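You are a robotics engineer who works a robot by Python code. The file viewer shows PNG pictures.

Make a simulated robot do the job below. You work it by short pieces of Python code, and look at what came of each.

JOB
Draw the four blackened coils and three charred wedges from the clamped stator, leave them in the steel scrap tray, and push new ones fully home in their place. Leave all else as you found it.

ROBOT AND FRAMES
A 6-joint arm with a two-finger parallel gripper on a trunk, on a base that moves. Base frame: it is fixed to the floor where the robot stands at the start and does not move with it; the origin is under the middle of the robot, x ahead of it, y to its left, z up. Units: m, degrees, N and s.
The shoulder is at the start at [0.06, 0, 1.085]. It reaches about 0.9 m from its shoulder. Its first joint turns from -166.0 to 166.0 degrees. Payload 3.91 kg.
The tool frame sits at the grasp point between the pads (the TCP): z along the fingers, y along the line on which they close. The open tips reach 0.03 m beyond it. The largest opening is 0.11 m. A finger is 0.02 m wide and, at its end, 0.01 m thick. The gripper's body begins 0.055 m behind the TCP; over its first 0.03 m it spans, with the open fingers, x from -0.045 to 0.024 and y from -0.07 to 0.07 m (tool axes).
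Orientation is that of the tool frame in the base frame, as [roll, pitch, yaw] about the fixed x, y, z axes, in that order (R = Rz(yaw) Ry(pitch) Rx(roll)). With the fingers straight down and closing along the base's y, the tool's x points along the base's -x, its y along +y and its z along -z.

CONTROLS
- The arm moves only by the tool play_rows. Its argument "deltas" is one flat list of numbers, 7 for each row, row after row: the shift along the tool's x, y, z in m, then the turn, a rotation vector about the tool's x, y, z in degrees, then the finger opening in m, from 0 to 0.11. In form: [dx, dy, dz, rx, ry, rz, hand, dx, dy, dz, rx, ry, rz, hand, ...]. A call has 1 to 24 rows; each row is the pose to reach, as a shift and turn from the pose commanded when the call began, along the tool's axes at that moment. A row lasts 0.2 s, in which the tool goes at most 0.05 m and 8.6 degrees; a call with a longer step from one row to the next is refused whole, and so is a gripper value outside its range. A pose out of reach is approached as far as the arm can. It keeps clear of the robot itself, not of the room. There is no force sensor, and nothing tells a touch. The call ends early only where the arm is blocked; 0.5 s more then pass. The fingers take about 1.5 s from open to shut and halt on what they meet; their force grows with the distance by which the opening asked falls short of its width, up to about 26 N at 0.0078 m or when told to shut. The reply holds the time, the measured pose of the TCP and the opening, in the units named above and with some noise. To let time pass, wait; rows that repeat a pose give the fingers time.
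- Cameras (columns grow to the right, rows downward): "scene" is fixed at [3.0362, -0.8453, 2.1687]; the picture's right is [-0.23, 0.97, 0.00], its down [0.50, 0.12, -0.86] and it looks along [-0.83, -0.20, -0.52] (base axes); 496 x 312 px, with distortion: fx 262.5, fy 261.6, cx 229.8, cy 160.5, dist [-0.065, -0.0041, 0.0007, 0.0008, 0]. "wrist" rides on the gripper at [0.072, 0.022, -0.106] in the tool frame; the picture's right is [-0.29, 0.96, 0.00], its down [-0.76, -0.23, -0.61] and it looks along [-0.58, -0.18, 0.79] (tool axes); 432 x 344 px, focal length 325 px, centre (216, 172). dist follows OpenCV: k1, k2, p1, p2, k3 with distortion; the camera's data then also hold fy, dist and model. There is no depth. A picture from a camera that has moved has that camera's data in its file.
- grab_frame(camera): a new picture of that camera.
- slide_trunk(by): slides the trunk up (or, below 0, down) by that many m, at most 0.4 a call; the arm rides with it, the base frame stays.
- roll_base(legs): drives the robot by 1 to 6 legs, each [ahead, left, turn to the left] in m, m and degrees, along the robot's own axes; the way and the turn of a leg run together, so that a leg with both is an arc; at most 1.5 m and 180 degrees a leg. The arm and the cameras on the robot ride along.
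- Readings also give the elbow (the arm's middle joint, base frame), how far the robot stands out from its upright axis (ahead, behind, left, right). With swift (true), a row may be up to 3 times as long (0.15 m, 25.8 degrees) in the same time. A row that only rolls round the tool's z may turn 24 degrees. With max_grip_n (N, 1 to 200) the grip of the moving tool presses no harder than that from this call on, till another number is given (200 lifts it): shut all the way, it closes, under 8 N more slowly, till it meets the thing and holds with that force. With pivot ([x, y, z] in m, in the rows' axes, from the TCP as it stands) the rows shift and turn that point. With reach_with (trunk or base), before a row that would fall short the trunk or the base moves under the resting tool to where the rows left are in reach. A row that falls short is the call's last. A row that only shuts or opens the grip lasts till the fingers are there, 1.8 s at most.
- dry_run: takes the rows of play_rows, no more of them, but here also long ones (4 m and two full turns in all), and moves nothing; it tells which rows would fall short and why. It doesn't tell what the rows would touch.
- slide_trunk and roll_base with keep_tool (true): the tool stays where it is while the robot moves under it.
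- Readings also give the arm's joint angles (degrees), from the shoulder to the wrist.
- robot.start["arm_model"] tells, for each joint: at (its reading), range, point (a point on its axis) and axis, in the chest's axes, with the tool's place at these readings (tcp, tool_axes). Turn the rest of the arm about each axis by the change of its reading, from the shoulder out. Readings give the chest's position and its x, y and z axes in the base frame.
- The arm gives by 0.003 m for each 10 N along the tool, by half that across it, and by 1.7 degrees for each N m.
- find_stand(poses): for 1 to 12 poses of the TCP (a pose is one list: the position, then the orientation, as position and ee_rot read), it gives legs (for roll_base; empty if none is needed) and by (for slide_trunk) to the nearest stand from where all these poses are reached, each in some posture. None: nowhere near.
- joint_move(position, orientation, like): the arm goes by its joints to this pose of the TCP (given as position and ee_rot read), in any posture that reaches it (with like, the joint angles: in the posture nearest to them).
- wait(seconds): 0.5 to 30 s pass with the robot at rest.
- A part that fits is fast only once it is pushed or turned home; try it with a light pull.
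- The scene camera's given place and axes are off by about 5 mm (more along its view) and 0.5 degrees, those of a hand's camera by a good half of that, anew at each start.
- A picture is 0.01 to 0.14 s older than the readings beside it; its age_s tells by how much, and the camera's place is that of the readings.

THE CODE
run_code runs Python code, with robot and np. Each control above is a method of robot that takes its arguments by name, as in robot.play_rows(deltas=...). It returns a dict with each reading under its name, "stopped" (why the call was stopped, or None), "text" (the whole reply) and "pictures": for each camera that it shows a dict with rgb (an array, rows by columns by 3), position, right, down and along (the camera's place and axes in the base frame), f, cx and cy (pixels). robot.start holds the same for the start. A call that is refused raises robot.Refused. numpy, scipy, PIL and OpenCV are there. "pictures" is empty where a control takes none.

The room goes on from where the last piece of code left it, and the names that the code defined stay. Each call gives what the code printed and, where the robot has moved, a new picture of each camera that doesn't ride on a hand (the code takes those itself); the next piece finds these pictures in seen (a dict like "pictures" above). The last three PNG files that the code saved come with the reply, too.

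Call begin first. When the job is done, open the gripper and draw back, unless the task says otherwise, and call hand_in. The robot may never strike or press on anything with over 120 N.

Request:
begin()

```text
The code runs in /workdir/runs/start0.
t: 0.0
position: [0.3199, -0.2118, 1.1749]
ee_rot: [179.9, 0.0, -180.0]
width: 0.11
joint angles: [37.5, 4.3, 0.0, 92.7, -0.4, 82.7, -37.4]
elbow: [0.0552, 0.0052, 1.4511]
trunk travel left (down, up): [-0.525, 0.065]
robot x, y, heading: [0.0017, 0.0025, 0.1]
stands out: [0.374, 0.296, 0.296, 0.298]
chest position: [-0.0002, -0.0096, 1.087]
chest axes: [[1.0, 0.0, -0.0001], [0.0, 1.0, 0.0094], [0.0001, -0.0094, 1.0]]
at 0 s; pictures: scene
```

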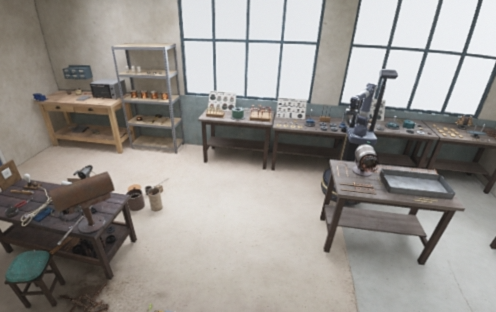

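```python
from PIL import Image
import cv2, json
print({k:v for k,v in robot.start.items() if k not in('pictures',)})
s=robot.start['pictures']['scene']
print({k:v for k,v in s.items() if k!='rgb'})
im=Image.fromarray(s['rgb']).crop((300,50,496,280)).resize((196*5,230*5),Image.LANCZOS); im.save('a.png')
r=robot.grab_frame(camera='wrist')
w=r['pictures']['wrist']
print({k:v for k,v in w.items() if k!='rgb'})
Image.fromarray(w['rgb']).resize((864,688),Image.LANCZOS).save('b.png')
```

```text
{'stopped': None, 'text': 't: 0.0\nposition: [0.3199, -0.2118, 1.1749]\nee_rot: [179.9, 0.0, -180.0]\nwidth: 0.11\njoint angles: [37.5, 4.3, 0.0, 92.7, -0.4, 82.7, -37.4]\nelbow: [0.0552, 0.0052, 1.4511]\ntrunk travel left (down, up): [-0.525, 0.065]\nrobot x, y, heading: [0.0017, 0.0025, 0.1]\nstands out: [0.374, 0.296, 0.296, 0.298]\nchest position: [-0.0002, -0.0096, 1.087]\nchest axes: [[1.0, 0.0, -0.0001], [0.0, 1.0, 0.0094], [0.0001, -0.0094, 1.0]]', 't': 0.0, 'position': [0.3199, -0.2118, 1.1749], 'ee_rot': [179.9, 0.0, -180.0], 'width': 0.11, 'joint angles': [37.5, 4.3, 0.0, 92.7, -0.4, 82.7, -37.4], 'elbow': [0.0552, 0.0052, 1.4511], 'trunk travel left (down, up)': [-0.525, 0.065], 'robot x, y, heading': [0.0017, 0.0025, 0.1], 'stands out': [0.374, 0.296, 0.296, 0.298], 'chest position': [-0.0002, -0.0096, 1.087], 'chest axes': [[1.0, 0.0, -0.0001], [0.0, 1.0, 0.0094], [0.0001, -0.0094, 1.0]], 'arm_model': {'at': [37.48, 4.27, 0.0, 92.73, -0.36, 82.67, -37.43], 'range': [[-164.0, 164.0], [-84.0, 118.0], [0.0, 0.0], [2.0, 152.0], [-164.0, 164.0], [-115.0, 115.0], [-172.0, 172.0]], 'point': [[0.0599, 0.0086, -0.167], [0.0599, 0.0102, -0.0014], [0.0663, 0.0063, 0.1076], [0.0576, 0.0154, 0.3638], [0.1394, -0.0477, 0.3215], [0.3193, -0.186, 0.295], [0.3194, -0.1872, 0.225]], 'axis':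 [[0.0001, -0.0094, -1.0], [0.6084, 0.7936, -0.0074], [0.0, 0.0, 0.0], [0.6084, 0.7936, -0.0074], [0.7877, -0.605, -0.1161], [0.6078, 0.794, -0.0136], [0.0009, -0.0178, -0.9998]], 'slides': [False, False, False, False, False, False, False], 'tcp': [0.3195, -0.1896, 0.09], 'tool_axes': [[-1.0, 0.0, -0.0009], [0.0, 0.9998, -0.0178], [0.0009, -0.0178, -0.9998]]}}
{'position': array([ 3.0362, -0.8453,  2.1687]), 'right': array([-0.231,  0.973,  0.   ]), 'down': array([ 0.5012,  0.119 , -0.8571]), 'along': array([-0.8339, -0.198 , -0.5151]), 'f': 262.5, 'cx': 229.8, 'cy': 160.5, 'fy': 261.6, 'dist': array([-0.065 , -0.0041,  0.0007,  0.0008,  0.    ]), 'model': 'radial', 'age_s': 0.043}
{'position': array([ 0.2474, -0.191 ,  1.2801]), 'right': array([0.2907, 0.9568, 0.0019]), 'down': array([ 0.7596, -0.2319,  0.6077]), 'along': array([ 0.5819, -0.1753, -0.7941]), 'f': 325.2, 'cx': 216.0, 'cy': 172.0, 'age_s': 0.035}
at 0 s; pictures: a.png, b.png
```

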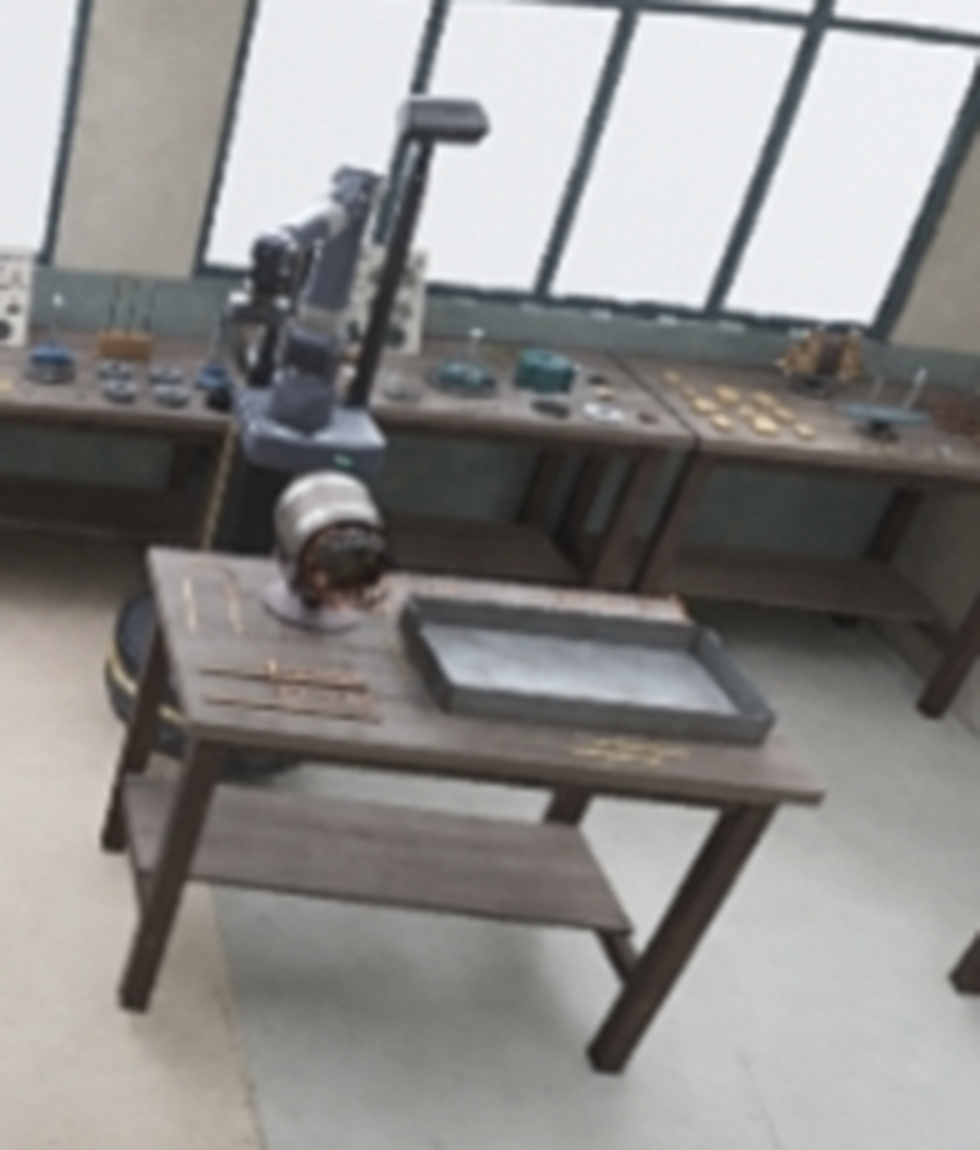

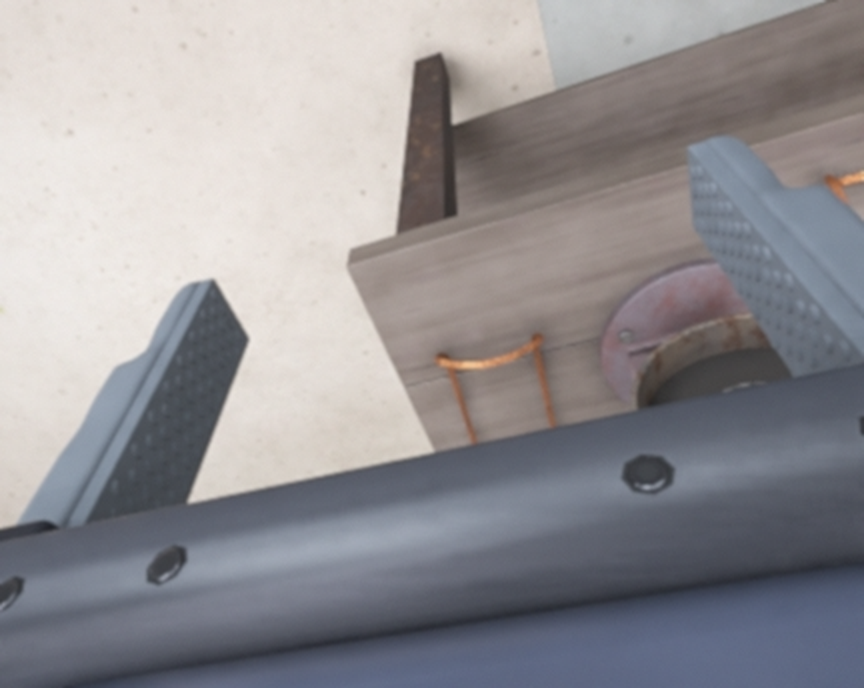

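```python
from scipy.spatial.transform import Rotation as Rot
import pickle, os, time
np.set_printoptions(precision=4, suppress=True, linewidth=150)
def R_of(e): return Rot.from_euler('xyz',e,degrees=True).as_matrix()
def e_of(R): return Rot.from_matrix(R).as_euler('xyz',degrees=True)
def ray(c,u,v):
    if 'dist' in c:
        K=np.array([[c['f'],0,c['cx']],[0,c['fy'],c['cy']],[0,0,1]])
        x,y=cv2.undistortPoints(np.array([[[u,v]]],float),K,np.array(c['dist']))[0,0]
    else:
        x=(u-c['cx'])/c['f'];y=(v-c['cy'])/c['f']
    d=np.array(c['along'])+x*np.array(c['right'])+y*np.array(c['down'])
    return np.array(c['position']),d/np.linalg.norm(d)
def onz(c,u,v,z):
    o,d=ray(c,u,v); return o+d*(z-o[2])/d[2]
def proj(c,P):
    P=np.atleast_2d(P)-np.array(c['position'])
    x=P@np.array(c['right']);y=P@np.array(c['down']);z=P@np.array(c['along'])
    x=x/z;y=y/z
    if 'dist' in c:
        k1,k2,p1,p2,_=c['dist'];r2=x*x+y*y;k=1+k1*r2+k2*r2*r2
        x,y=x*k+2*p1*x*y+p2*(r2+2*x*x),y*k+p1*(r2+2*y*y)+2*p2*x*y
    return np.stack([c['cx']+c['f']*x,c['cy']+c.get('fy',c['f'])*y],1)
def tri(obs):
    A=np.zeros((3,3));b=np.zeros(3)
    for c,u,v in obs:
        o,d=ray(c,u,v);M=np.eye(3)-np.outer(d,d);A+=M;b+=M@o
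    P=np.linalg.solve(A,b)
    return P,[np.round(proj(c,P)[0]-[u,v],1).tolist() for c,u,v in obs]
sc=robot.start['pictures']['scene']
def sp(x,y): return (300+x/5-0.5,50+y/5-0.5)
print(tri([(sc,*sp(150,548)),(w,349/2,265/2)]))
for z in (0.75,0.8):
  for n,p in dict(nearR=(150,548),farR=(192,725),farL=(822,790),nearL=(690,597),stat=(315,610),tray1=(410,597),tray2=(450,690),tray3=(772,712)).items():
    print(z,n,onz(sc,*sp(*p),z))
print(onz(sc,*sp(135,1005),0),onz(sc,*sp(608,1068),0),onz(sc,*sp(112,848),0))
```

```text
(array([ 0.5103, -0.3592,  0.772 ]), [[1.0, 0.4], [-5.9, 0.6]])
0.75 nearR [ 0.4645 -0.3612  0.75  ]
0.75 farR [ 1.0828 -0.3415  0.75  ]
0.75 farL [1.0345 0.7222 0.75  ]
0.75 nearL [0.4034 0.7515 0.75  ]
0.75 stat [ 0.641  -0.0555  0.75  ]
0.75 tray1 [0.5437 0.1493 0.75  ]
0.75 tray2 [0.8691 0.1426 0.75  ]
0.75 tray3 [0.8082 0.7375 0.75  ]
0.8 nearR [ 0.5552 -0.3783  0.8   ]
0.8 farR [ 1.1516 -0.3592  0.8   ]
0.8 farL [1.105  0.6669 0.8   ]
0.8 nearL [0.4962 0.6952 0.8   ]
0.8 stat [ 0.7254 -0.0833  0.8   ]
0.8 tray1 [0.6316 0.1143 0.8   ]
0.8 tray2 [0.9455 0.1078 0.8   ]
0.8 tray3 [0.8868 0.6817 0.8   ]
[ 1.0525 -0.2923  0.    ] [1.0275 0.6448 0.    ] [ 0.5822 -0.3135  0.    ]
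at 0 s; pictures: none, as the robot has not moved
```

```python
class S: pass
st=S(); st.last=r
st.p=np.array(r['position'],float); st.R=R_of(r['ee_rot']); st.w=0.11
Rt=R_of(r['ee_rot'])
CAMP=Rt.T@(w['position']-np.array(r['position'])); CAMR=Rt.T@np.stack([w['right'],w['down'],w['along']],1)
print(CAMP,CAMR)
def sync(r):
    st.last=r; st.p=np.array(r['position'],float); st.R=R_of(r['ee_rot'])
def brief(r):
    print('t',r['t'],'p',r['position'],'e',r['ee_rot'],'w',r['width'],'j',r['joint angles'],'stop',r['stopped'])
def rows_to(p,R,wd,step=0.04,ang=7.5,p0=None,R0=None):
    p0=st.p if p0 is None else p0; R0=st.R if R0 is None else R0
    d=np.array(p)-p0; rv=Rot.from_matrix(R0.T@R).as_rotvec()
    n=max(1,int(np.ceil(max(np.linalg.norm(d)/step,np.degrees(np.linalg.norm(rv))/ang))))
    return [(p0+d*i/n,R0@Rot.from_rotvec(rv*i/n).as_matrix(),wd) for i in range(1,n+1)]
def flat(poses):
    out=[]
    for p,R,wd in poses:
        out+=list(st.R.T@(p-st.p))+list(np.degrees(Rot.from_matrix(st.R.T@R).as_rotvec()))+[wd]
    return [float(x) for x in out]
def play(poses,quiet=False,**kw):
    for i in range(0,len(poses),24):
        ch=poses[i:i+24]
        r=robot.play_rows(deltas=flat(ch),**kw); st.last=r; st.w=ch[-1][2]
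        err=np.linalg.norm(np.array(r['position'])-ch[-1][0])
        if r['stopped'] or err>0.02:
            print('STOP/SHORT',r['stopped'],err); print(r['text']); sync(r); return r
        st.p,st.R=np.array(ch[-1][0],float),ch[-1][1]
    if not quiet: brief(r)
    return r
def move(p=None,R=None,wd=None,step=0.04,ang=7.5,**kw):
    p=st.p if p is None else np.array(p,float); R=st.R if R is None else R; wd=st.w if wd is None else wd
    return play(rows_to(p,R,wd,step,ang),**kw)
def jmove(p,R,like=None):
    kw={} if like is None else {'like':[float(x) for x in like]}
    r=robot.joint_move(position=[float(x) for x in p],orientation=[float(x) for x in e_of(R)],**kw)
    st.last=r
    if r['stopped'] or np.linalg.norm(np.array(r['position'])-p)>0.01: print(r['text']); sync(r)
    else: st.p=np.array(p,float); st.R=R; brief(r)
    return r
V={}
def snap(name,scale=2,rot=True,save=True):
    r=robot.grab_frame(camera='wrist'); c=r['pictures']['wrist']; c['tp']=np.array(r['position']); c['tR']=R_of(r['ee_rot']); c['width']=r['width']; V[name]=c
    if save:
        im=Image.fromarray(c['rgb']).resize((432*scale,344*scale),Image.BICUBIC)
        im.save(name+'.png')
    return c
DOWN=R_of([180,0,180])
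def Rz(a): return Rot.from_euler('z',a,degrees=True).as_matrix()
def Ry(a): return Rot.from_euler('y',a,degrees=True).as_matrix()
def Rx(a): return Rot.from_euler('x',a,degrees=True).as_matrix()
for p in ((325,475),(335,565)):
    o,d=ray(sc,*sp(*p))
    for x in (0.6,0.7,0.8): print(p,o+d*(x-o[0])/d[0])
move([0.45,-0.1,1.25],DOWN); snap('v1')
move([0.62,-0.1,1.25],DOWN); snap('v2')
```

```text
Traceback (most recent call last):
  File "code3", line 4, in <module>
    st.p=np.array(r['position'],float); st.R=R_of(r['ee_rot']); st.w=0.11
                  ~^^^^^^^^^^^^
KeyError: 'position'
at 0 s; pictures: none, as the robot has not moved
```

```python
print({k:v for k,v in r.items() if k!='pictures'})
```

```text
{'stopped': None, 'text': 'taken', 'taken': ''}
at 0 s; pictures: none, as the robot has not moved
```

```python
r=robot.start
class S: pass
st=S(); st.last=r
st.p=np.array(r['position'],float); st.R=R_of(r['ee_rot']); st.w=0.11
Rt=R_of(r['ee_rot'])
CAMP=Rt.T@(w['position']-np.array(r['position'])); CAMR=Rt.T@np.stack([w['right'],w['down'],w['along']],1)
print(CAMP,CAMR)
def sync(r):
    st.last=r; st.p=np.array(r['position'],float); st.R=R_of(r['ee_rot'])
def brief(r):
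    print('t',r['t'],'p',r['position'],'e',r['ee_rot'],'w',r['width'],'j',r['joint angles'],'stop',r['stopped'])
def rows_to(p,R,wd,step=0.04,ang=7.5,p0=None,R0=None):
    p0=st.p if p0 is None else p0; R0=st.R if R0 is None else R0
    d=np.array(p)-p0; rv=Rot.from_matrix(R0.T@R).as_rotvec()
    n=max(1,int(np.ceil(max(np.linalg.norm(d)/step,np.degrees(np.linalg.norm(rv))/ang))))
    return [(p0+d*i/n,R0@Rot.from_rotvec(rv*i/n).as_matrix(),wd) for i in range(1,n+1)]
def flat(poses):
    out=[]
    for p,R,wd in poses:
        out+=list(st.R.T@(p-st.p))+list(np.degrees(Rot.from_matrix(st.R.T@R).as_rotvec()))+[wd]
    return [float(x) for x in out]
def play(poses,quiet=False,**kw):
    for i in range(0,len(poses),24):
        ch=poses[i:i+24]
        r=robot.play_rows(deltas=flat(ch),**kw); st.last=r; st.w=ch[-1][2]
        err=np.linalg.norm(np.array(r['position'])-ch[-1][0])
        if r['stopped'] or err>0.02:
            print('STOP/SHORT',r['stopped'],err); print(r['text']); sync(r); return r
        st.p,st.R=np.array(ch[-1][0],float),ch[-1][1]
    if not quiet: brief(r)
    return r
def move(p=None,R=None,wd=None,step=0.04,ang=7.5,**kw):
    p=st.p if p is None else np.array(p,float); R=st.R if R is None else R; wd=st.w if wd is None else wd
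    return play(rows_to(p,R,wd,step,ang),**kw)
def jmove(p,R,like=None):
    kw={} if like is None else {'like':[float(x) for x in like]}
    r=robot.joint_move(position=[float(x) for x in p],orientation=[float(x) for x in e_of(R)],**kw)
    st.last=r
    if r['stopped'] or np.linalg.norm(np.array(r['position'])-p)>0.01: print(r['text']); sync(r)
    else: st.p=np.array(p,float); st.R=R; brief(r)
    return r
V={}
def snap(name,scale=2,save=True):
    c=robot.grab_frame(camera='wrist')['pictures']['wrist']; r=st.last; c['tp']=np.array(r['position']); c['tR']=R_of(r['ee_rot']); c['width']=r['width']; V[name]=c
    if save:
        im=Image.fromarray(c['rgb']).resize((432*scale,344*scale),Image.BICUBIC)
        im.save(name+'.png')
    return c
DOWN=R_of([180,0,180])
def Rz(a): return Rot.from_euler('z',a,degrees=True).as_matrix()
def Ry(a): return Rot.from_euler('y',a,degrees=True).as_matrix()
def Rx(a): return Rot.from_euler('x',a,degrees=True).as_matrix()
for p in ((325,475),(335,565)):
    o,d=ray(sc,*sp(*p))
    for x in (0.6,0.7,0.8): print(p,o+d*(x-o[0])/d[0])
r=move([0.45,-0.1,1.25],DOWN); print(r['text']); print(r['pictures'].keys()); snap('v1')
move([0.62,-0.1,1.25],DOWN); snap('v2')
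```

```text
[ 0.0725  0.021  -0.1052] [[-0.2907 -0.7596 -0.5819]
 [ 0.9568 -0.2308 -0.1767]
 [-0.0002 -0.6081  0.7938]]
(325, 475) [ 0.6    -0.0976  1.028 ]
(325, 475) [ 0.7    -0.1283  1.0748]
(325, 475) [ 0.8    -0.159   1.1217]
(335, 565) [ 0.6    -0.0306  0.8346]
(335, 565) [ 0.7    -0.0641  0.8894]
(335, 565) [ 0.8    -0.0975  0.9441]
t 2.1 p [0.4498, -0.098, 1.2443] e [179.9, 0.0, -180.0] w 0.11 j [12.4, 14.3, 0.0, 69.7, -0.4, 95.9, -12.5] stop None
t: 2.1
position: [0.4498, -0.098, 1.2443]
ee_rot: [179.9, 0.0, -180.0]
width: 0.11
joint angles: [12.4, 14.3, 0.0, 69.7, -0.4, 95.9, -12.5]
elbow: [0.1177, -0.0138, 1.4466]
joints allow a turn about the tool's z of: [180.0, -150.0]
trunk travel left (down, up): [-0.525, 0.065]
robot x, y, heading: [0.0017, 0.0025, 0.1]
stands out: [0.496, 0.296, 0.296, 0.298]
chest position: [0.0002, -0.0094, 1.087]
chest axes: [[1.0, 0.0, -0.0005], [0.0, 1.0, 0.0093], [0.0005, -0.0093, 1.0]]
dict_keys([])
t 4.2 p [0.62, -0.0996, 1.2478] e [179.9, 0.0, -180.0] w 0.11 j [8.7, 45.9, 0.0, 23.0, -0.4, 110.9, -8.9] stop None
at 4 s; pictures: scene, v1.png, v2.png
```

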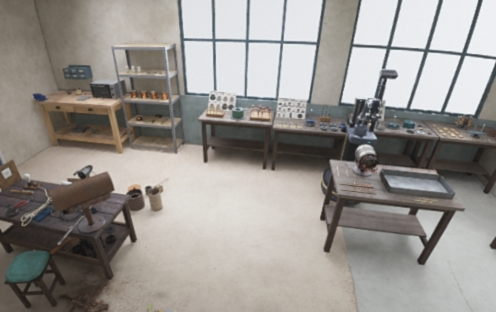

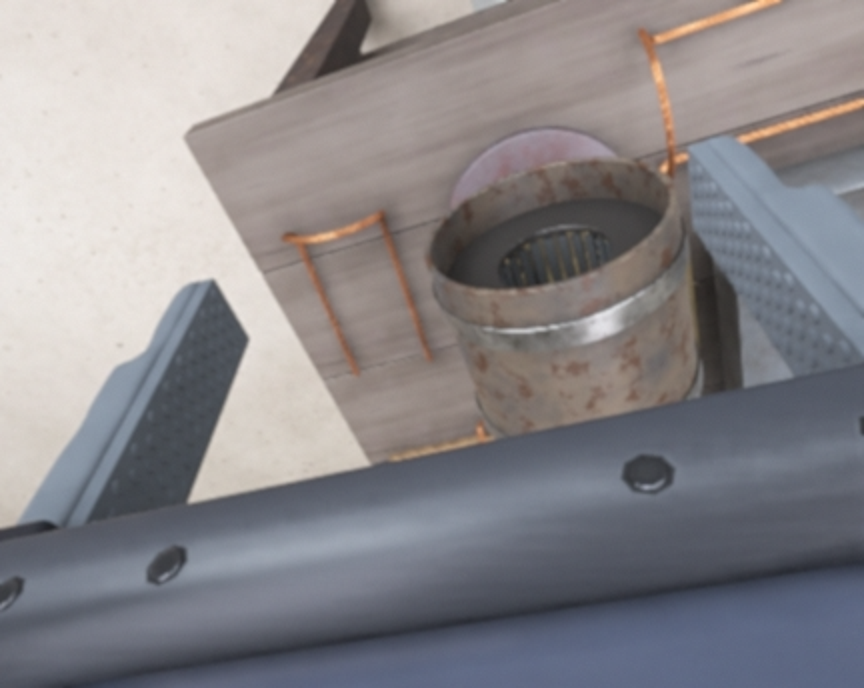

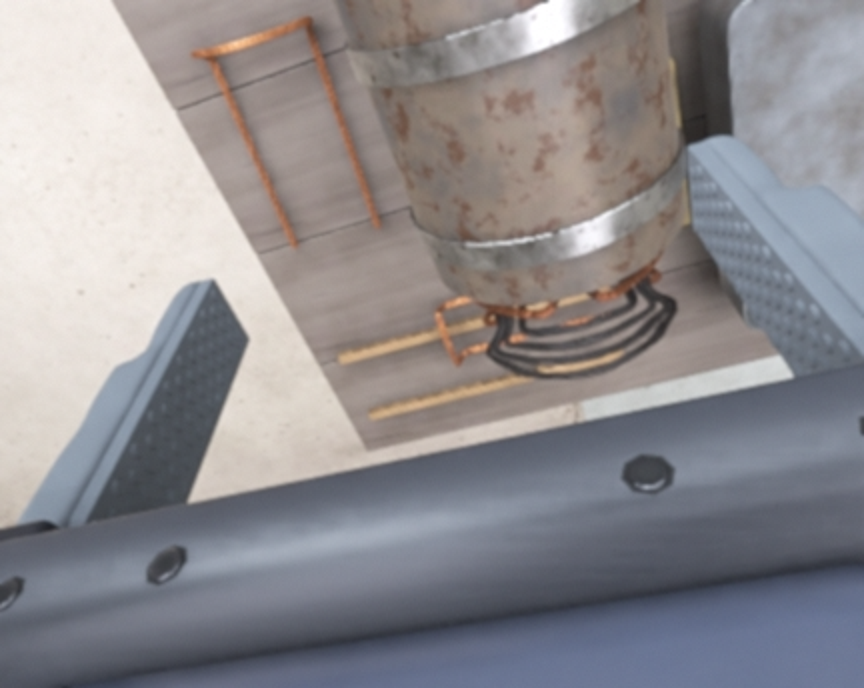

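```python
move([0.42,0.15,1.25],DOWN); robot.wait(seconds=0.5); snap('v3')
move([0.42,0.42,1.25],DOWN); snap('v4')
move([0.52,0.35,1.3],Ry(-25)@DOWN); snap('v5')
```

```text
t 7.0 p [0.4188, 0.1513, 1.2462] e [179.9, 0.0, -180.0] w 0.11 j [-24.6, 13.5, 0.0, 70.9, -0.4, 95.7, 24.6] stop None
t 9.4 p [0.4182, 0.421, 1.2457] e [-180.0, 0.0, -180.0] w 0.11 j [-50.4, 44.4, 0.0, 26.7, -0.4, 109.2, 50.3] stop None
t 10.7 p [0.518, 0.3509, 1.3] e [180.0, 25.1, -179.9] w 0.11 j [-44.5, 36.6, 0.0, 33.6, -17.6, 91.5, 41.0] stop None
at 11 s; pictures: scene, v3.png, v4.png, v5.png
```

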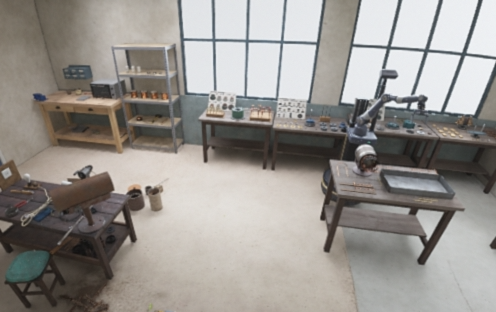

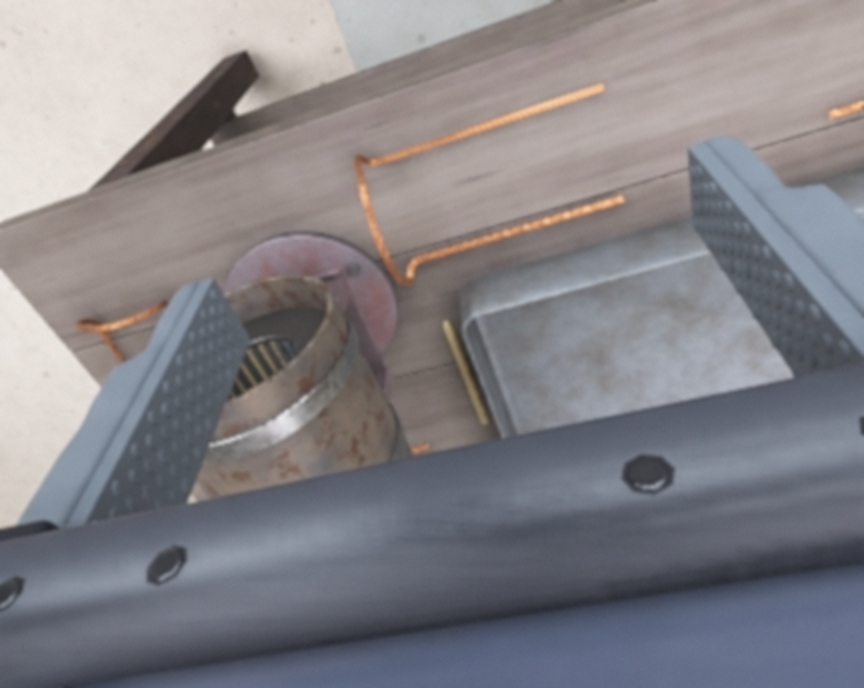

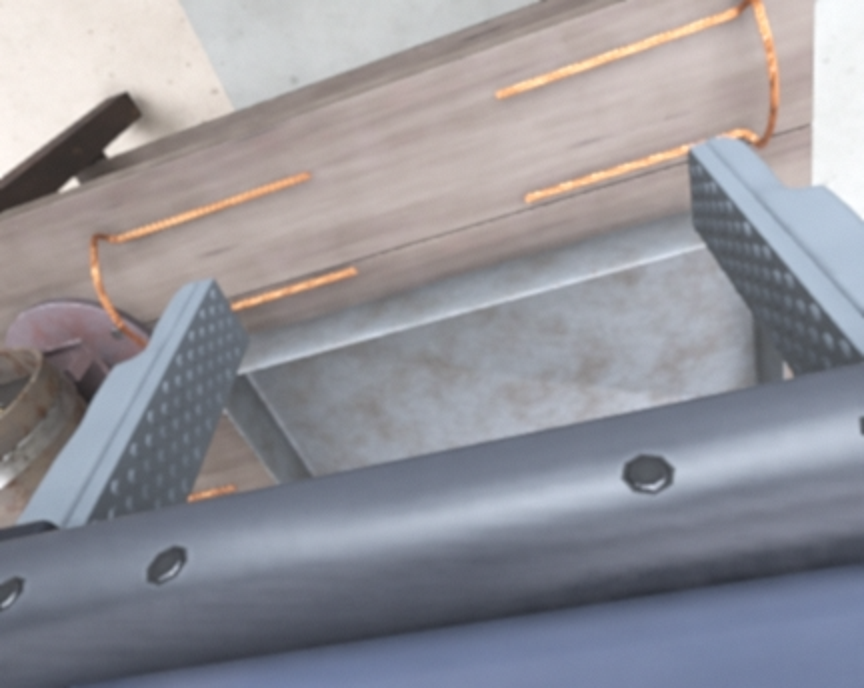

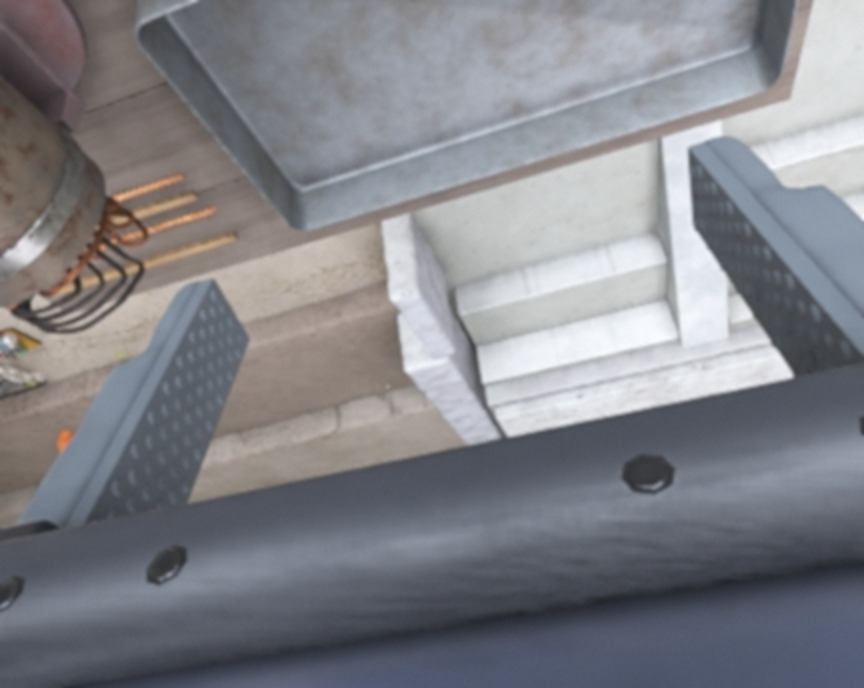

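```python
def T(*obs,s=2):
    P,e=tri([(V[n],(u+0.5)/s-0.5,(v+0.5)/s-0.5) for n,u,v in obs]); print(P,e); return P
T(('v3',603,89),('v4',309,177)); T(('v3',623,200),('v4',355,271)); T(('v3',831,114),('v4',527,198))
T(('v1',357,375),('v2',296,246)); T(('v1',430,360),('v2',378,227))
V['w0']=w
T(('v1',187,136),('w0',349,265))
T(('v2',675,305),('v5',143,268)); 
# gripper mask
m=np.ones((688,864),np.uint8)
cv2.fillPoly(m,[np.array([[0,520],[15,515],[108,365],[140,345],[180,282],[215,274],[254,340],[195,495],[785,372],[684,228],[684,145],[730,130],[790,180],[830,180],[864,210],[864,688],[0,688]])],0)
MASK=cv2.resize(m,(432,344),interpolation=cv2.INTER_NEAREST)
def ortho(names,z,xr,yr,res=0.001,mask=True,blend=False):
    # up = +x, left = +y
    xs=np.arange(xr[1],xr[0],-res); ys=np.arange(yr[1],yr[0],-res)
    X,Y=np.meshgrid(xs,ys,indexing='ij'); P=np.stack([X.ravel(),Y.ravel(),np.full(X.size,z)],1)
    out=np.zeros(X.shape+(3,),np.uint8)
    for n in names:
        c=V[n]; uv=proj(c,P).astype(np.float32); mx=uv[:,0].reshape(X.shape); my=uv[:,1].reshape(X.shape)
        im=cv2.remap(c['rgb'],mx,my,cv2.INTER_CUBIC); mk=cv2.remap(MASK if mask else np.ones_like(MASK),mx,my,cv2.INTER_NEAREST)>0
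        out[mk]=im[mk]
    g=0.1 if res>=0.0008 else 0.02
    for x in np.arange(np.ceil(xr[0]/g)*g,xr[1],g):
        i=int((xr[1]-x)/res); cv2.line(out,(0,i),(8,i),(255,255,0),1); cv2.putText(out,'%.2f'%x,(10,i+4),0,0.4,(255,255,0),1)
    for y in np.arange(np.ceil(yr[0]/g)*g,yr[1],g):
        j=int((yr[1]-y)/res); cv2.line(out,(j,0),(j,8),(255,255,0),1); cv2.putText(out,'%.2f'%y,(j-15,20),0,0.4,(255,255,0),1)
    return out
Image.fromarray(ortho(['v5','v4','v3','v1','v2'],0.77,(0.4,1.2),(-0.45,0.8))).save('a.png')
```

```text
[0.5427 0.2638 0.7839] [[-0.1, -0.6], [0.2, 0.6]]
[0.6492 0.2678 0.7834] [[-0.2, -0.8], [0.2, 0.8]]
[0.6221 0.4507 0.7823] [[-0.1, -0.6], [0.1, 0.5]]
[ 0.8065 -0.2975  0.7864] [[0.3, -0.1], [-0.4, 0.2]]
[ 0.8111 -0.2129  0.7849] [[0.1, -0.0], [-0.1, 0.0]]
[ 0.508  -0.3466  0.7791] [[-0.0, -0.0], [-0.0, 0.0]]
[0.8431 0.0119 0.9706] [[-0.1, -0.3], [0.1, 0.2]]
at 11 s; pictures: a.png
```

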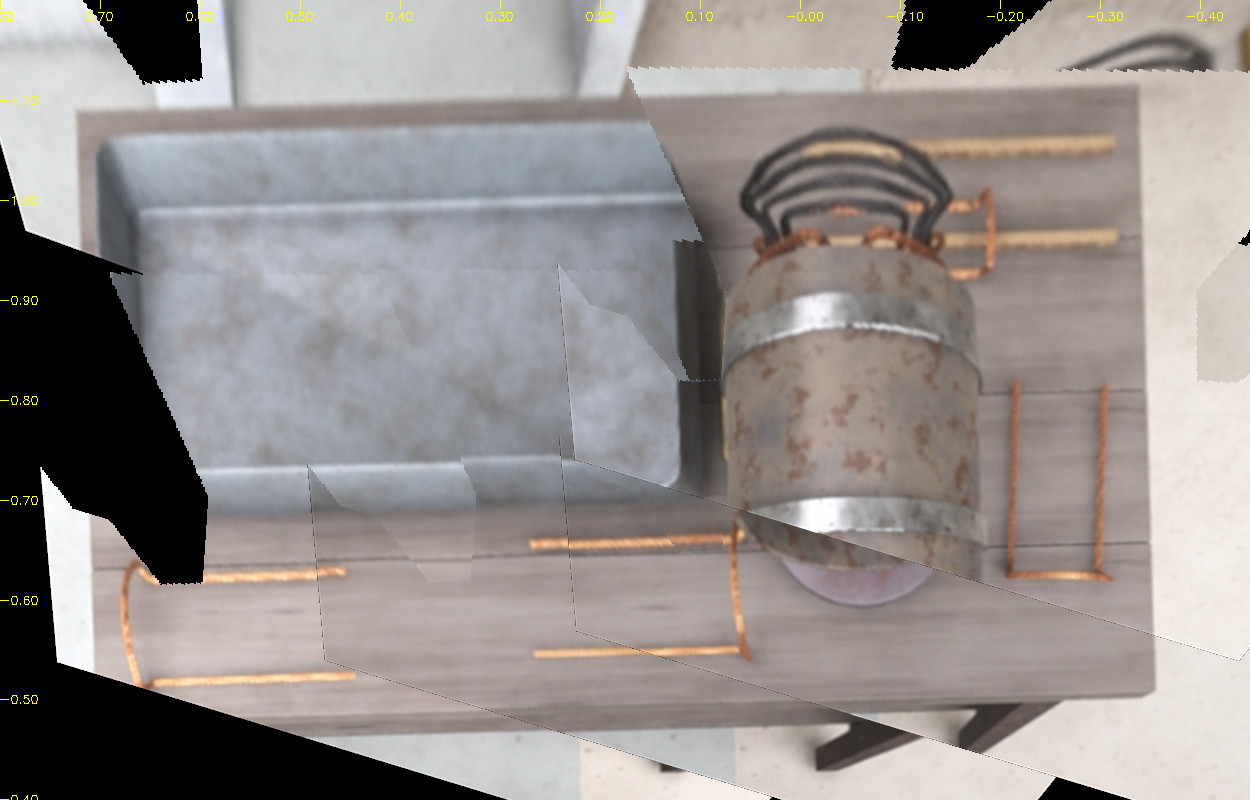

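```python
for px in ((140,232),(110,280),(160,210),(248,311),(400,311),(495,311),(490,250)):
    print(px,onz(sc,*px,0))
move([0.33,0.0,1.25],DOWN)
def roll(legs,**kw):
    r=robot.roll_base(legs=legs,**kw); sync(r); print(r['robot x, y, heading'],r['stopped']); brief(r); return r
roll([[0,-0.85,0]])
roll([[0.95,0,0]])
move(st.p,Ry(-35)@DOWN); snap('v6')
```

```text
(140, 232) [ 1.2633 -2.2938  0.    ]
(110, 280) [ 1.8805 -2.2623  0.    ]
(160, 210) [ 0.8735 -2.2392  0.    ]
(248, 311) [ 1.8545 -0.9714  0.    ]
(400, 311) [1.5984 0.288  0.    ]
(495, 311) [1.4821 1.1695 0.    ]
(490, 250) [0.7107 1.5047 0.    ]
t 13.3 p [0.3288, 0.0023, 1.2465] e [-180.0, 0.4, -179.7] w 0.11 j [-3.4, -6.2, 0.0, 90.0, -0.4, 95.9, 3.1] stop None
[0.0018, -0.8603, 0.3] None
t 17.9 p [0.332, -0.8521, 1.2451] e [-179.9, 0.1, -179.5] w 0.11 j [-1.4, -5.9, 0.0, 89.7, -0.2, 96.1, 1.2] stop None
[0.9236, -0.8511, 0.6] None
t 22.6 p [1.2531, -0.8448, 1.2449] e [-179.8, 0.2, -179.3] w 0.11 j [-1.4, -5.9, 0.0, 89.7, -0.2, 96.1, 1.2] stop None
t 24.1 p [1.2532, -0.845, 1.2453] e [-179.9, 34.9, -179.8] w 0.11 j [-2.5, -25.5, 0.0, 108.2, -1.8, 62.5, 3.2] stop None
at 24 s; pictures: scene, v6.png
```

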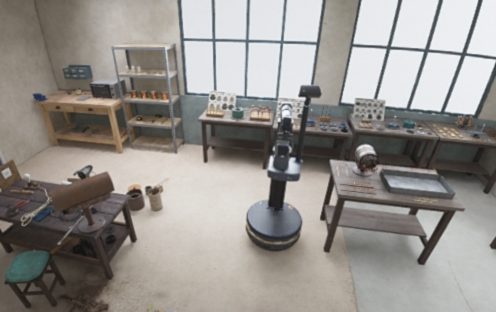

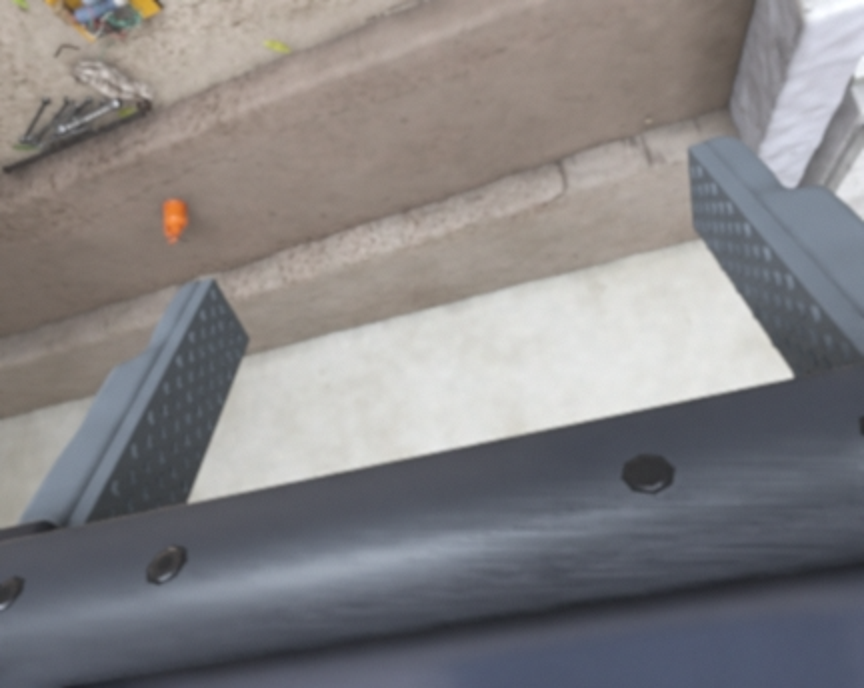

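```python
move(st.p,Ry(-10)@DOWN); snap('v7',save=False)
move(st.p+[0,0.25,0],Rz(35)@Ry(-15)@DOWN); snap('v8')
Image.fromarray(ortho(['v6','v5','v7','v8'],0.0,(0.8,3.6),(-2.2,1.5),res=0.004)).save('a.png')
```

```text
t 26.1 p [1.2544, -0.8469, 1.2459] e [-180.0, 9.9, -179.8] w 0.11 j [-0.9, -11.4, 0.0, 94.1, -0.3, 87.5, 1.2] stop None
t 28.0 p [1.2556, -0.5961, 1.2448] e [179.9, 14.8, -145.2] w 0.11 j [-44.2, 2.4, 0.0, 83.6, -2.4, 79.3, 10.0] stop None
at 28 s; pictures: scene, v8.png, a.png
```

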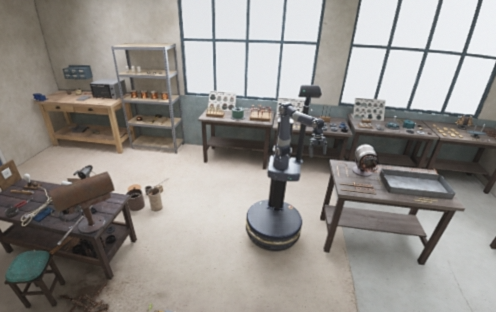

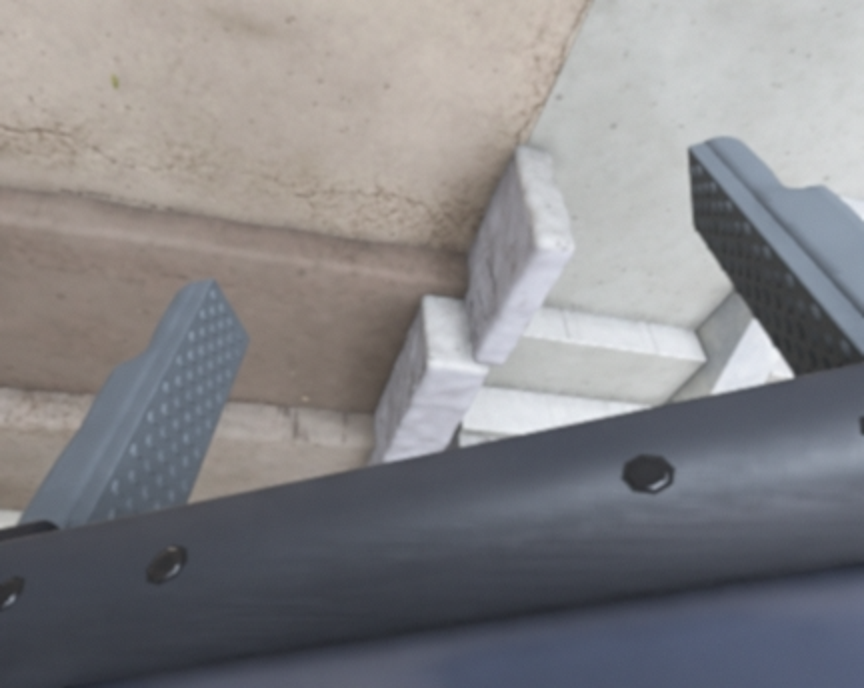

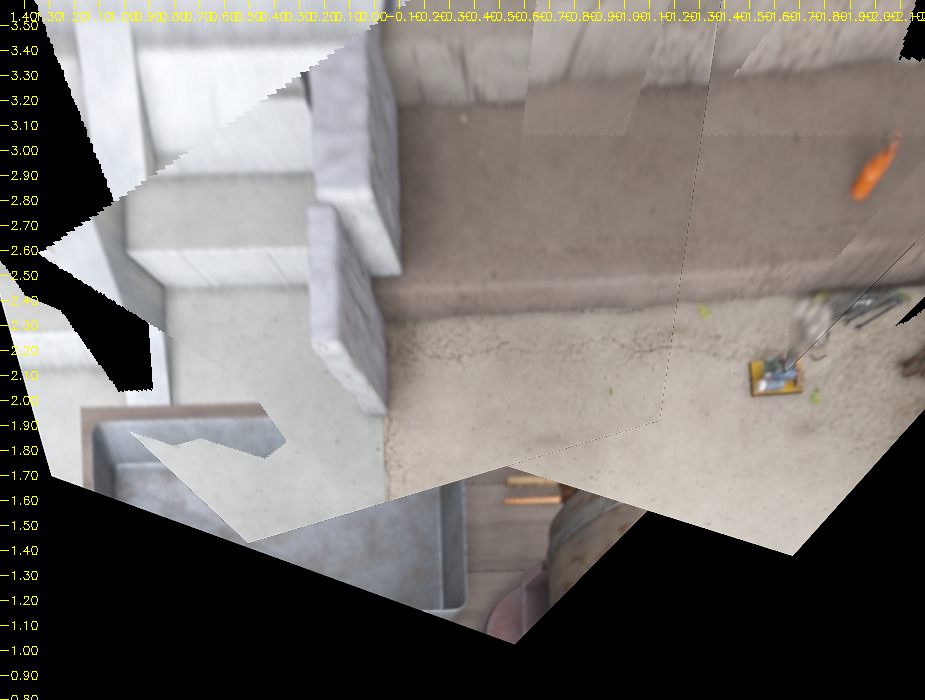

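```python
move([1.25,-0.845,1.25],DOWN)
def base(): return np.array(st.last['robot x, y, heading'],float)
def goto(x,y,h,**kw):
    b=base(); d=Rz(b[2]).T@np.array([x-b[0],y-b[1],0]); dh=(h-b[2]+180)%360-180
    legs=[]
    if np.linalg.norm(d)>0.004: legs.append([float(d[0]),float(d[1]),0.])
    if abs(dh)>0.4: legs.append([0.,0.,float(dh)])
    if legs: return roll(legs,**kw)
goto(1.52,-0.85,179.5)
goto(1.52,-0.1,180)
```

```text
t 29.9 p [1.2515, -0.85, 1.2503] e [179.7, -0.3, 179.9] w 0.11 j [0.1, -5.9, 0.0, 88.8, 0.3, 97.5, 0.6] stop None
[1.5304, -0.8509, 179.8] None
t 40.4 p [1.2013, -0.8525, 1.2507] e [179.8, -0.3, -0.6] w 0.11 j [0.0, -5.9, 0.0, 88.7, 0.1, 97.5, 0.6] stop None
[1.5166, -0.1059, -179.9] None
t 44.7 p [1.1882, -0.108, 1.2513] e [180.0, -0.3, -0.5] w 0.11 j [2.6, -5.9, 0.0, 88.8, 0.6, 97.4, -2.0] stop None
at 45 s; pictures: scene
```

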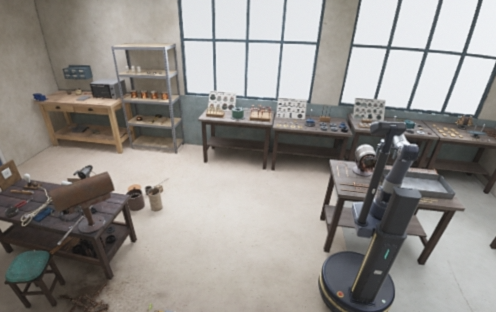

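```python
D2=Rz(180)@DOWN
def lookat(target,dist,R,px=(225,95)):
    d=CAMR@np.array([(px[0]-216)/325.2,(px[1]-172)/325.2,1]); d/=np.linalg.norm(d)
    cam=np.array(target)-dist*(R@d)
    return cam-R@CAMP
R=D2; p=lookat([0.97,-0.12,0.78],0.5,R); print(p); move(p,R); snap('v9')
R=Ry(55)@D2; p=lookat([0.80,-0.05,0.94],0.36,R); print(p,R[:,2]); move(p,R); snap('v10')
```

```text
[ 1.097  -0.1455  1.131 ]
t 46.0 p [1.0973, -0.1461, 1.1316] e [180.0, -0.2, -0.1] w 0.11 j [-4.2, 11.4, 0.0, 93.0, 0.6, 75.7, 4.2] stop None
[ 1.0237 -0.0625  1.0098] [-0.8192 -0.     -0.5736]
STOP/SHORT None 0.03980755530754076
t: 48.0
position: [1.0405, -0.0822, 1.04]
ee_rot: [-179.7, 41.4, 0.0]
width: 0.11
joint angles: [7.1, 14.1, 0.0, 119.5, 42.5, 7.0, -47.1]
elbow: [1.3967, -0.0945, 1.4467]
out of reach, approached as far as the arm can: row 7 (row 7: the arm can't take that pose from this posture; short by 0.018 m and 6.0 degrees)
joints allow a turn about the tool's z of: [230.0, -130.0]
trunk travel left (down, up): [-0.525, 0.065]
robot x, y, heading: [1.5166, -0.106, -179.9]
stands out: [0.504, 0.296, 0.299, 0.296]
chest position: [1.5163, -0.1157, 1.0871]
chest axes: [[-1.0, -0.001, -0.0003], [0.001, -1.0, -0.0099], [-0.0003, -0.0099, 1.0]]
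at 48 s; pictures: scene, v9.png, v10.png
```

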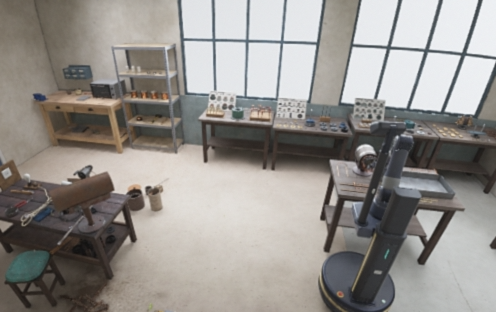

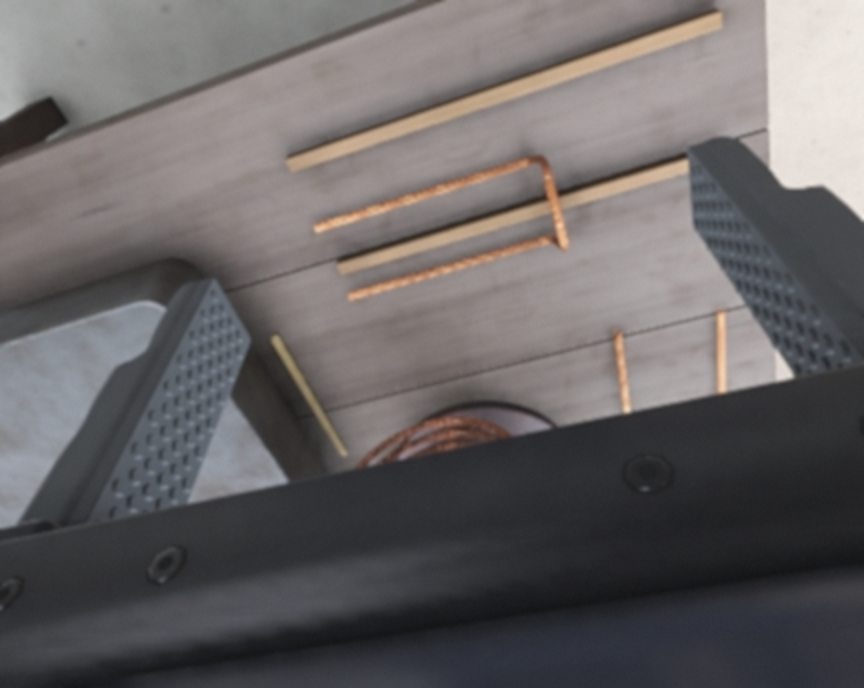

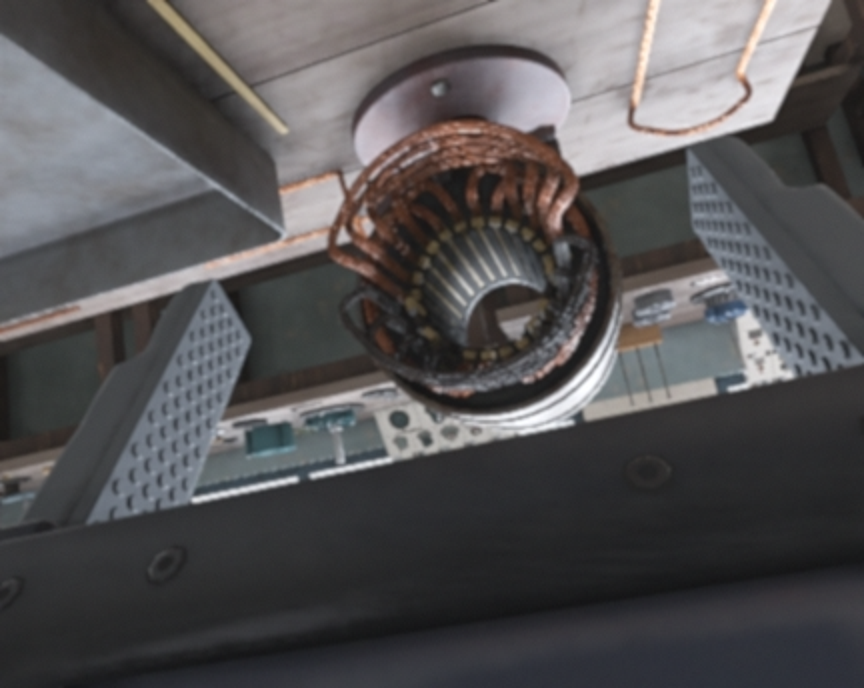

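```python
from scipy.optimize import least_squares
AM=robot.start['arm_model']; IDX=[0,1,3,4,5,6]
Q0=np.array(AM['at']); PT=np.array(AM['point']); AX=np.array(AM['axis']); RNG=np.array(AM['range'])[IDX]
TR0=np.array(AM['tool_axes']).T; TP0=np.array(AM['tcp'])
U,_,Vt=np.linalg.svd(TR0); TR0=U@Vt
def fk_c(q6,pts=False):
    R=np.eye(3);t=np.zeros(3);P=[]
    for q,i in zip(q6,IDX):
        P.append(R@PT[i]+t)
        a=AX[i]/np.linalg.norm(AX[i]); Ri=Rot.from_rotvec(a*np.radians(q-Q0[i])).as_matrix()
        t=t+R@(PT[i]-Ri@PT[i]); R=R@Ri
    if pts: return P+[R@TP0+t]
    return R@TP0+t,R@TR0
def chest(r=None):
    r=r or st.last; return np.array(r['chest position']),np.array(r['chest axes']).T
def chest_at(x,y,h,z): return np.array([x,y,z]),Rz(h)
def q_now(): return np.array(st.last['joint angles'])[IDX]
def fk(q,ch=None):
    cp,cR=ch or chest(); p,R=fk_c(q); return cp+cR@p,cR@R
def ik(p,R,q0=None,ch=None):
    q0=q_now() if q0 is None else np.array(q0,float); ch=ch or chest()
    def f(q):
        pp,RR=fk(q,ch); return np.r_[(pp-p)*100,Rot.from_matrix(RR.T@R).as_rotvec()*30]
    s=least_squares(f,np.clip(q0,RNG[:,0]+.1,RNG[:,1]-.1),bounds=(RNG[:,0],RNG[:,1]),max_nfev=60)
    return s.x,np.linalg.norm(s.fun)
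def iks(p,R,ch=None):
    out=[]
    for j4,j5 in ((0,60),(0,-60),(100,60),(-100,60),(100,-60),(-100,-60)):
        for j6 in (-100,100):
            q,e=ik(p,R,[0,20,80,j4,j5,j6],ch)
            if e<0.05 and not any(np.abs(q-o).max()<2 for o in out): out.append(q)
    return out
def q7(q): return [q[0],q[1],0,q[2],q[3],q[4],q[5]]
p,R=fk(q_now()); print(p,e_of(R),st.last['position'],st.last['ee_rot'])
print(np.array(fk_c([0,0,90,0,0,0],True)))
def crop(n,box,k=6,name='a',gamma=1.0):
    a=V[n]['rgb']
    if gamma!=1: a=(255*(a/255.)**gamma).astype(np.uint8)
    im=Image.fromarray(a).crop(box); im=im.resize((im.width*k,im.height*k),Image.BICUBIC); im.save(name+'.png')
crop('v10',(150,40,330,220),gamma=0.7)
```

```text
[ 1.0407 -0.0907  1.0394] [-179.0176   41.4398    0.3416] [1.0405, -0.0822, 1.04] [-179.7, 41.4, 0.0]
[[ 0.0599  0.0086 -0.167 ]
 [ 0.0599  0.0102 -0.0014]
 [ 0.0298  0.0136  0.3626]
 [ 0.1373  0.0134  0.3326]
 [ 0.3658  0.0133  0.3326]
 [ 0.4358  0.0134  0.3326]
 [ 0.5708  0.0134  0.3326]]
at 48 s; pictures: a.png
```

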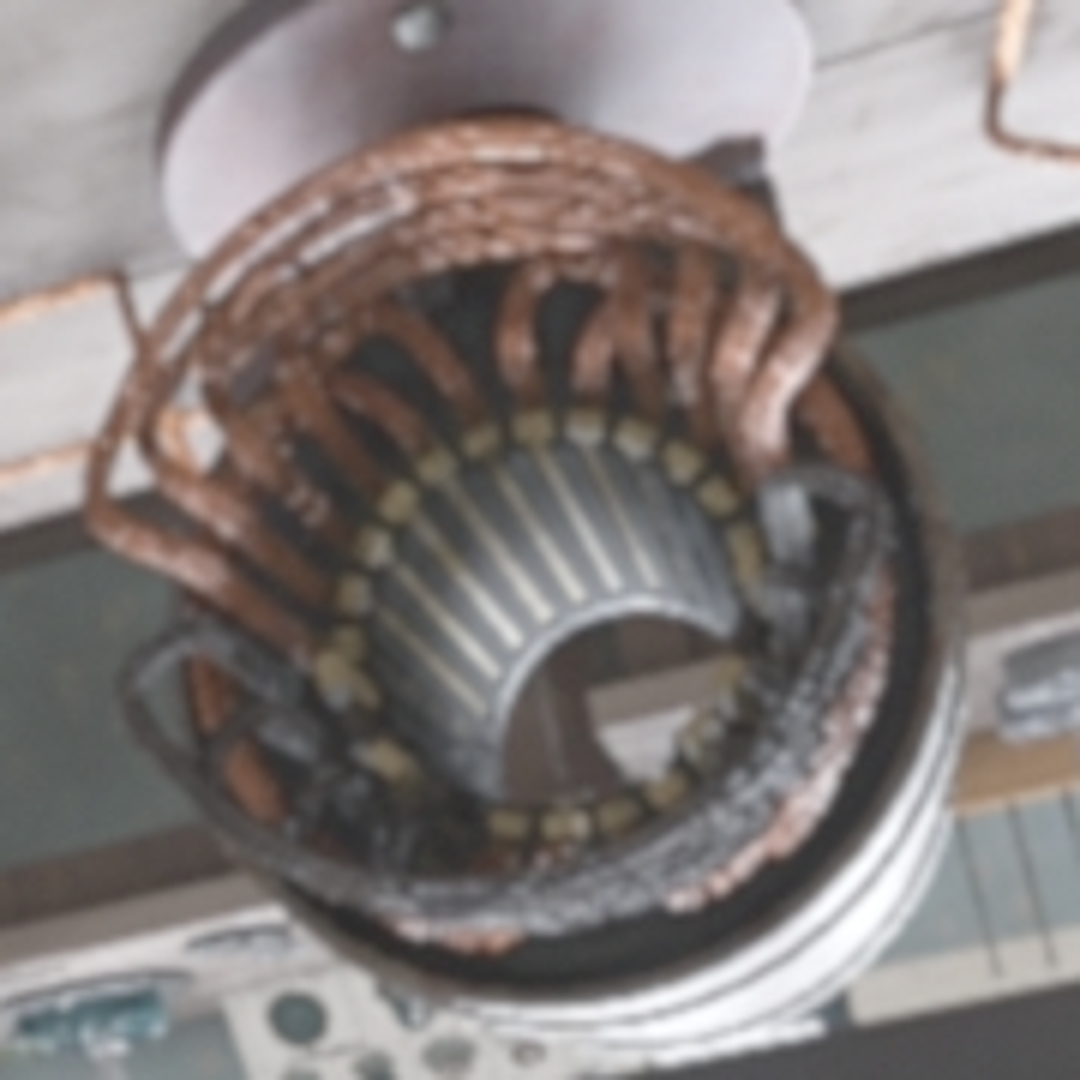

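```python
r0=robot.start; cp0,cR0=chest(r0); b0=r0['robot x, y, heading']
U,_,Vt=np.linalg.svd(cR0); cR0=U@Vt
OFFR=Rz(b0[2]).T@cR0; OFFP=Rz(b0[2]).T@(cp0-np.array([b0[0],b0[1],cp0[2]]))
def chest_at(x,y,h,z): return np.array([x,y,z])+Rz(h)@OFFP,Rz(h)@OFFR
def chest(r=None):
    r=r or st.last; b=r['robot x, y, heading']; return chest_at(b[0],b[1],b[2],r['chest position'][2])
p,R=fk(q_now()); print(p,e_of(R),st.last['position'],st.last['ee_rot'])
o,d=ray(V['v10'],239,143)
for x in (0.76,0.78,0.8): print(o+d*(x-o[0])/d[0])
def camR(dirn,roll,px=(225,95)):
    # tool R such that pixel px looks along dirn; roll=0: camera under the gripper
    d=CAMR@np.array([(px[0]-216)/325.2,(px[1]-172)/325.2,1]); d/=np.linalg.norm(d)
    dirn=np.array(dirn,float)/np.linalg.norm(dirn)
    def fr(a,b):
        b=b-a*(a@b); b/=np.linalg.norm(b); return np.stack([a,b,np.cross(a,b)],1)
    up=Rot.from_rotvec(dirn*np.radians(roll)).apply([0,0,-1.])
    return fr(dirn,up)@fr(d,np.array([1.,0,0])).T
C0=np.array([0.78,-0.052,0.93])
for roll in (0,90,-90,150,-150):
    R=camR([-1,0,0],roll); p=lookat(C0,0.27,R); print(roll,p,R[:,2],[np.round(q) for q in iks(p,R)])
```

```text
[ 1.043  -0.0694  1.039 ] [179.5072  41.4476  -0.6922] [1.0405, -0.0822, 1.04] [-179.7, 41.4, 0.0]
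[ 0.76   -0.0645  0.9529]
[ 0.78   -0.0665  0.9588]
[ 0.8    -0.0685  0.9647]
0 [ 0.9232 -0.0418  0.9539] [-0.9123 -0.1014 -0.3969] [array([  13.,   47.,  108.,  154.,   44., -166.]), array([ 13.,  47., 108., -26., -44.,  14.])]
90 [ 0.9232 -0.0281  0.9198] [-0.9123 -0.3969  0.1014] [array([ 24.,  71.,  96., 132.,  87., -80.]), array([ 24.,  71.,  96., -48., -87., 100.])]
-90 [ 0.9232 -0.0759  0.9402] [-0.9123  0.3969 -0.1014] [array([ -9.,  60., 106.,  34., -72., -98.]), array([  -9.,   60.,  106., -146.,   72.,   82.])]
150 [ 0.9232 -0.0489  0.9042] [-0.9123 -0.1107  0.3944] [array([  13.,   83.,   92.,  -19., -108.,  152.]), array([ 13.,  83.,  92., 161., 108., -28.])]
-150 [ 0.9232 -0.0728  0.9144] [-0.9123  0.2862  0.293 ] [array([  -4.,   78.,   97.,   21., -102., -148.]), array([  -4.,   78.,   97., -159.,  102.,   32.])]
at 48 s; pictures: none, as the robot has not moved
```

```python
C0=np.array([0.78,-0.062,0.957])
R=camR([-1,0,0],0); p=lookat(C0,0.31,R); print(p)
q,e=ik(p,R,[13,47,108,-26,-44,14]); print(q,e)
jmove(p,R,q7(q)); robot.wait(seconds=0.5); snap('v11',save=False); crop('v11',(110,0,340,210),k=5,gamma=0.7)
```

```text
[ 0.9632 -0.0518  0.9809]
[ 13.3434  40.2664 116.5683 -25.8327 -45.1827  13.2868] 1.0942154620269254e-12
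t 50.8 p [0.963, -0.0524, 0.9816] e [174.8, 66.2, 0.3] w 0.11 j [15.4, 40.3, 0.0, 116.5, -28.5, -45.4, 14.8] stop None
at 51 s; pictures: scene, a.png
```

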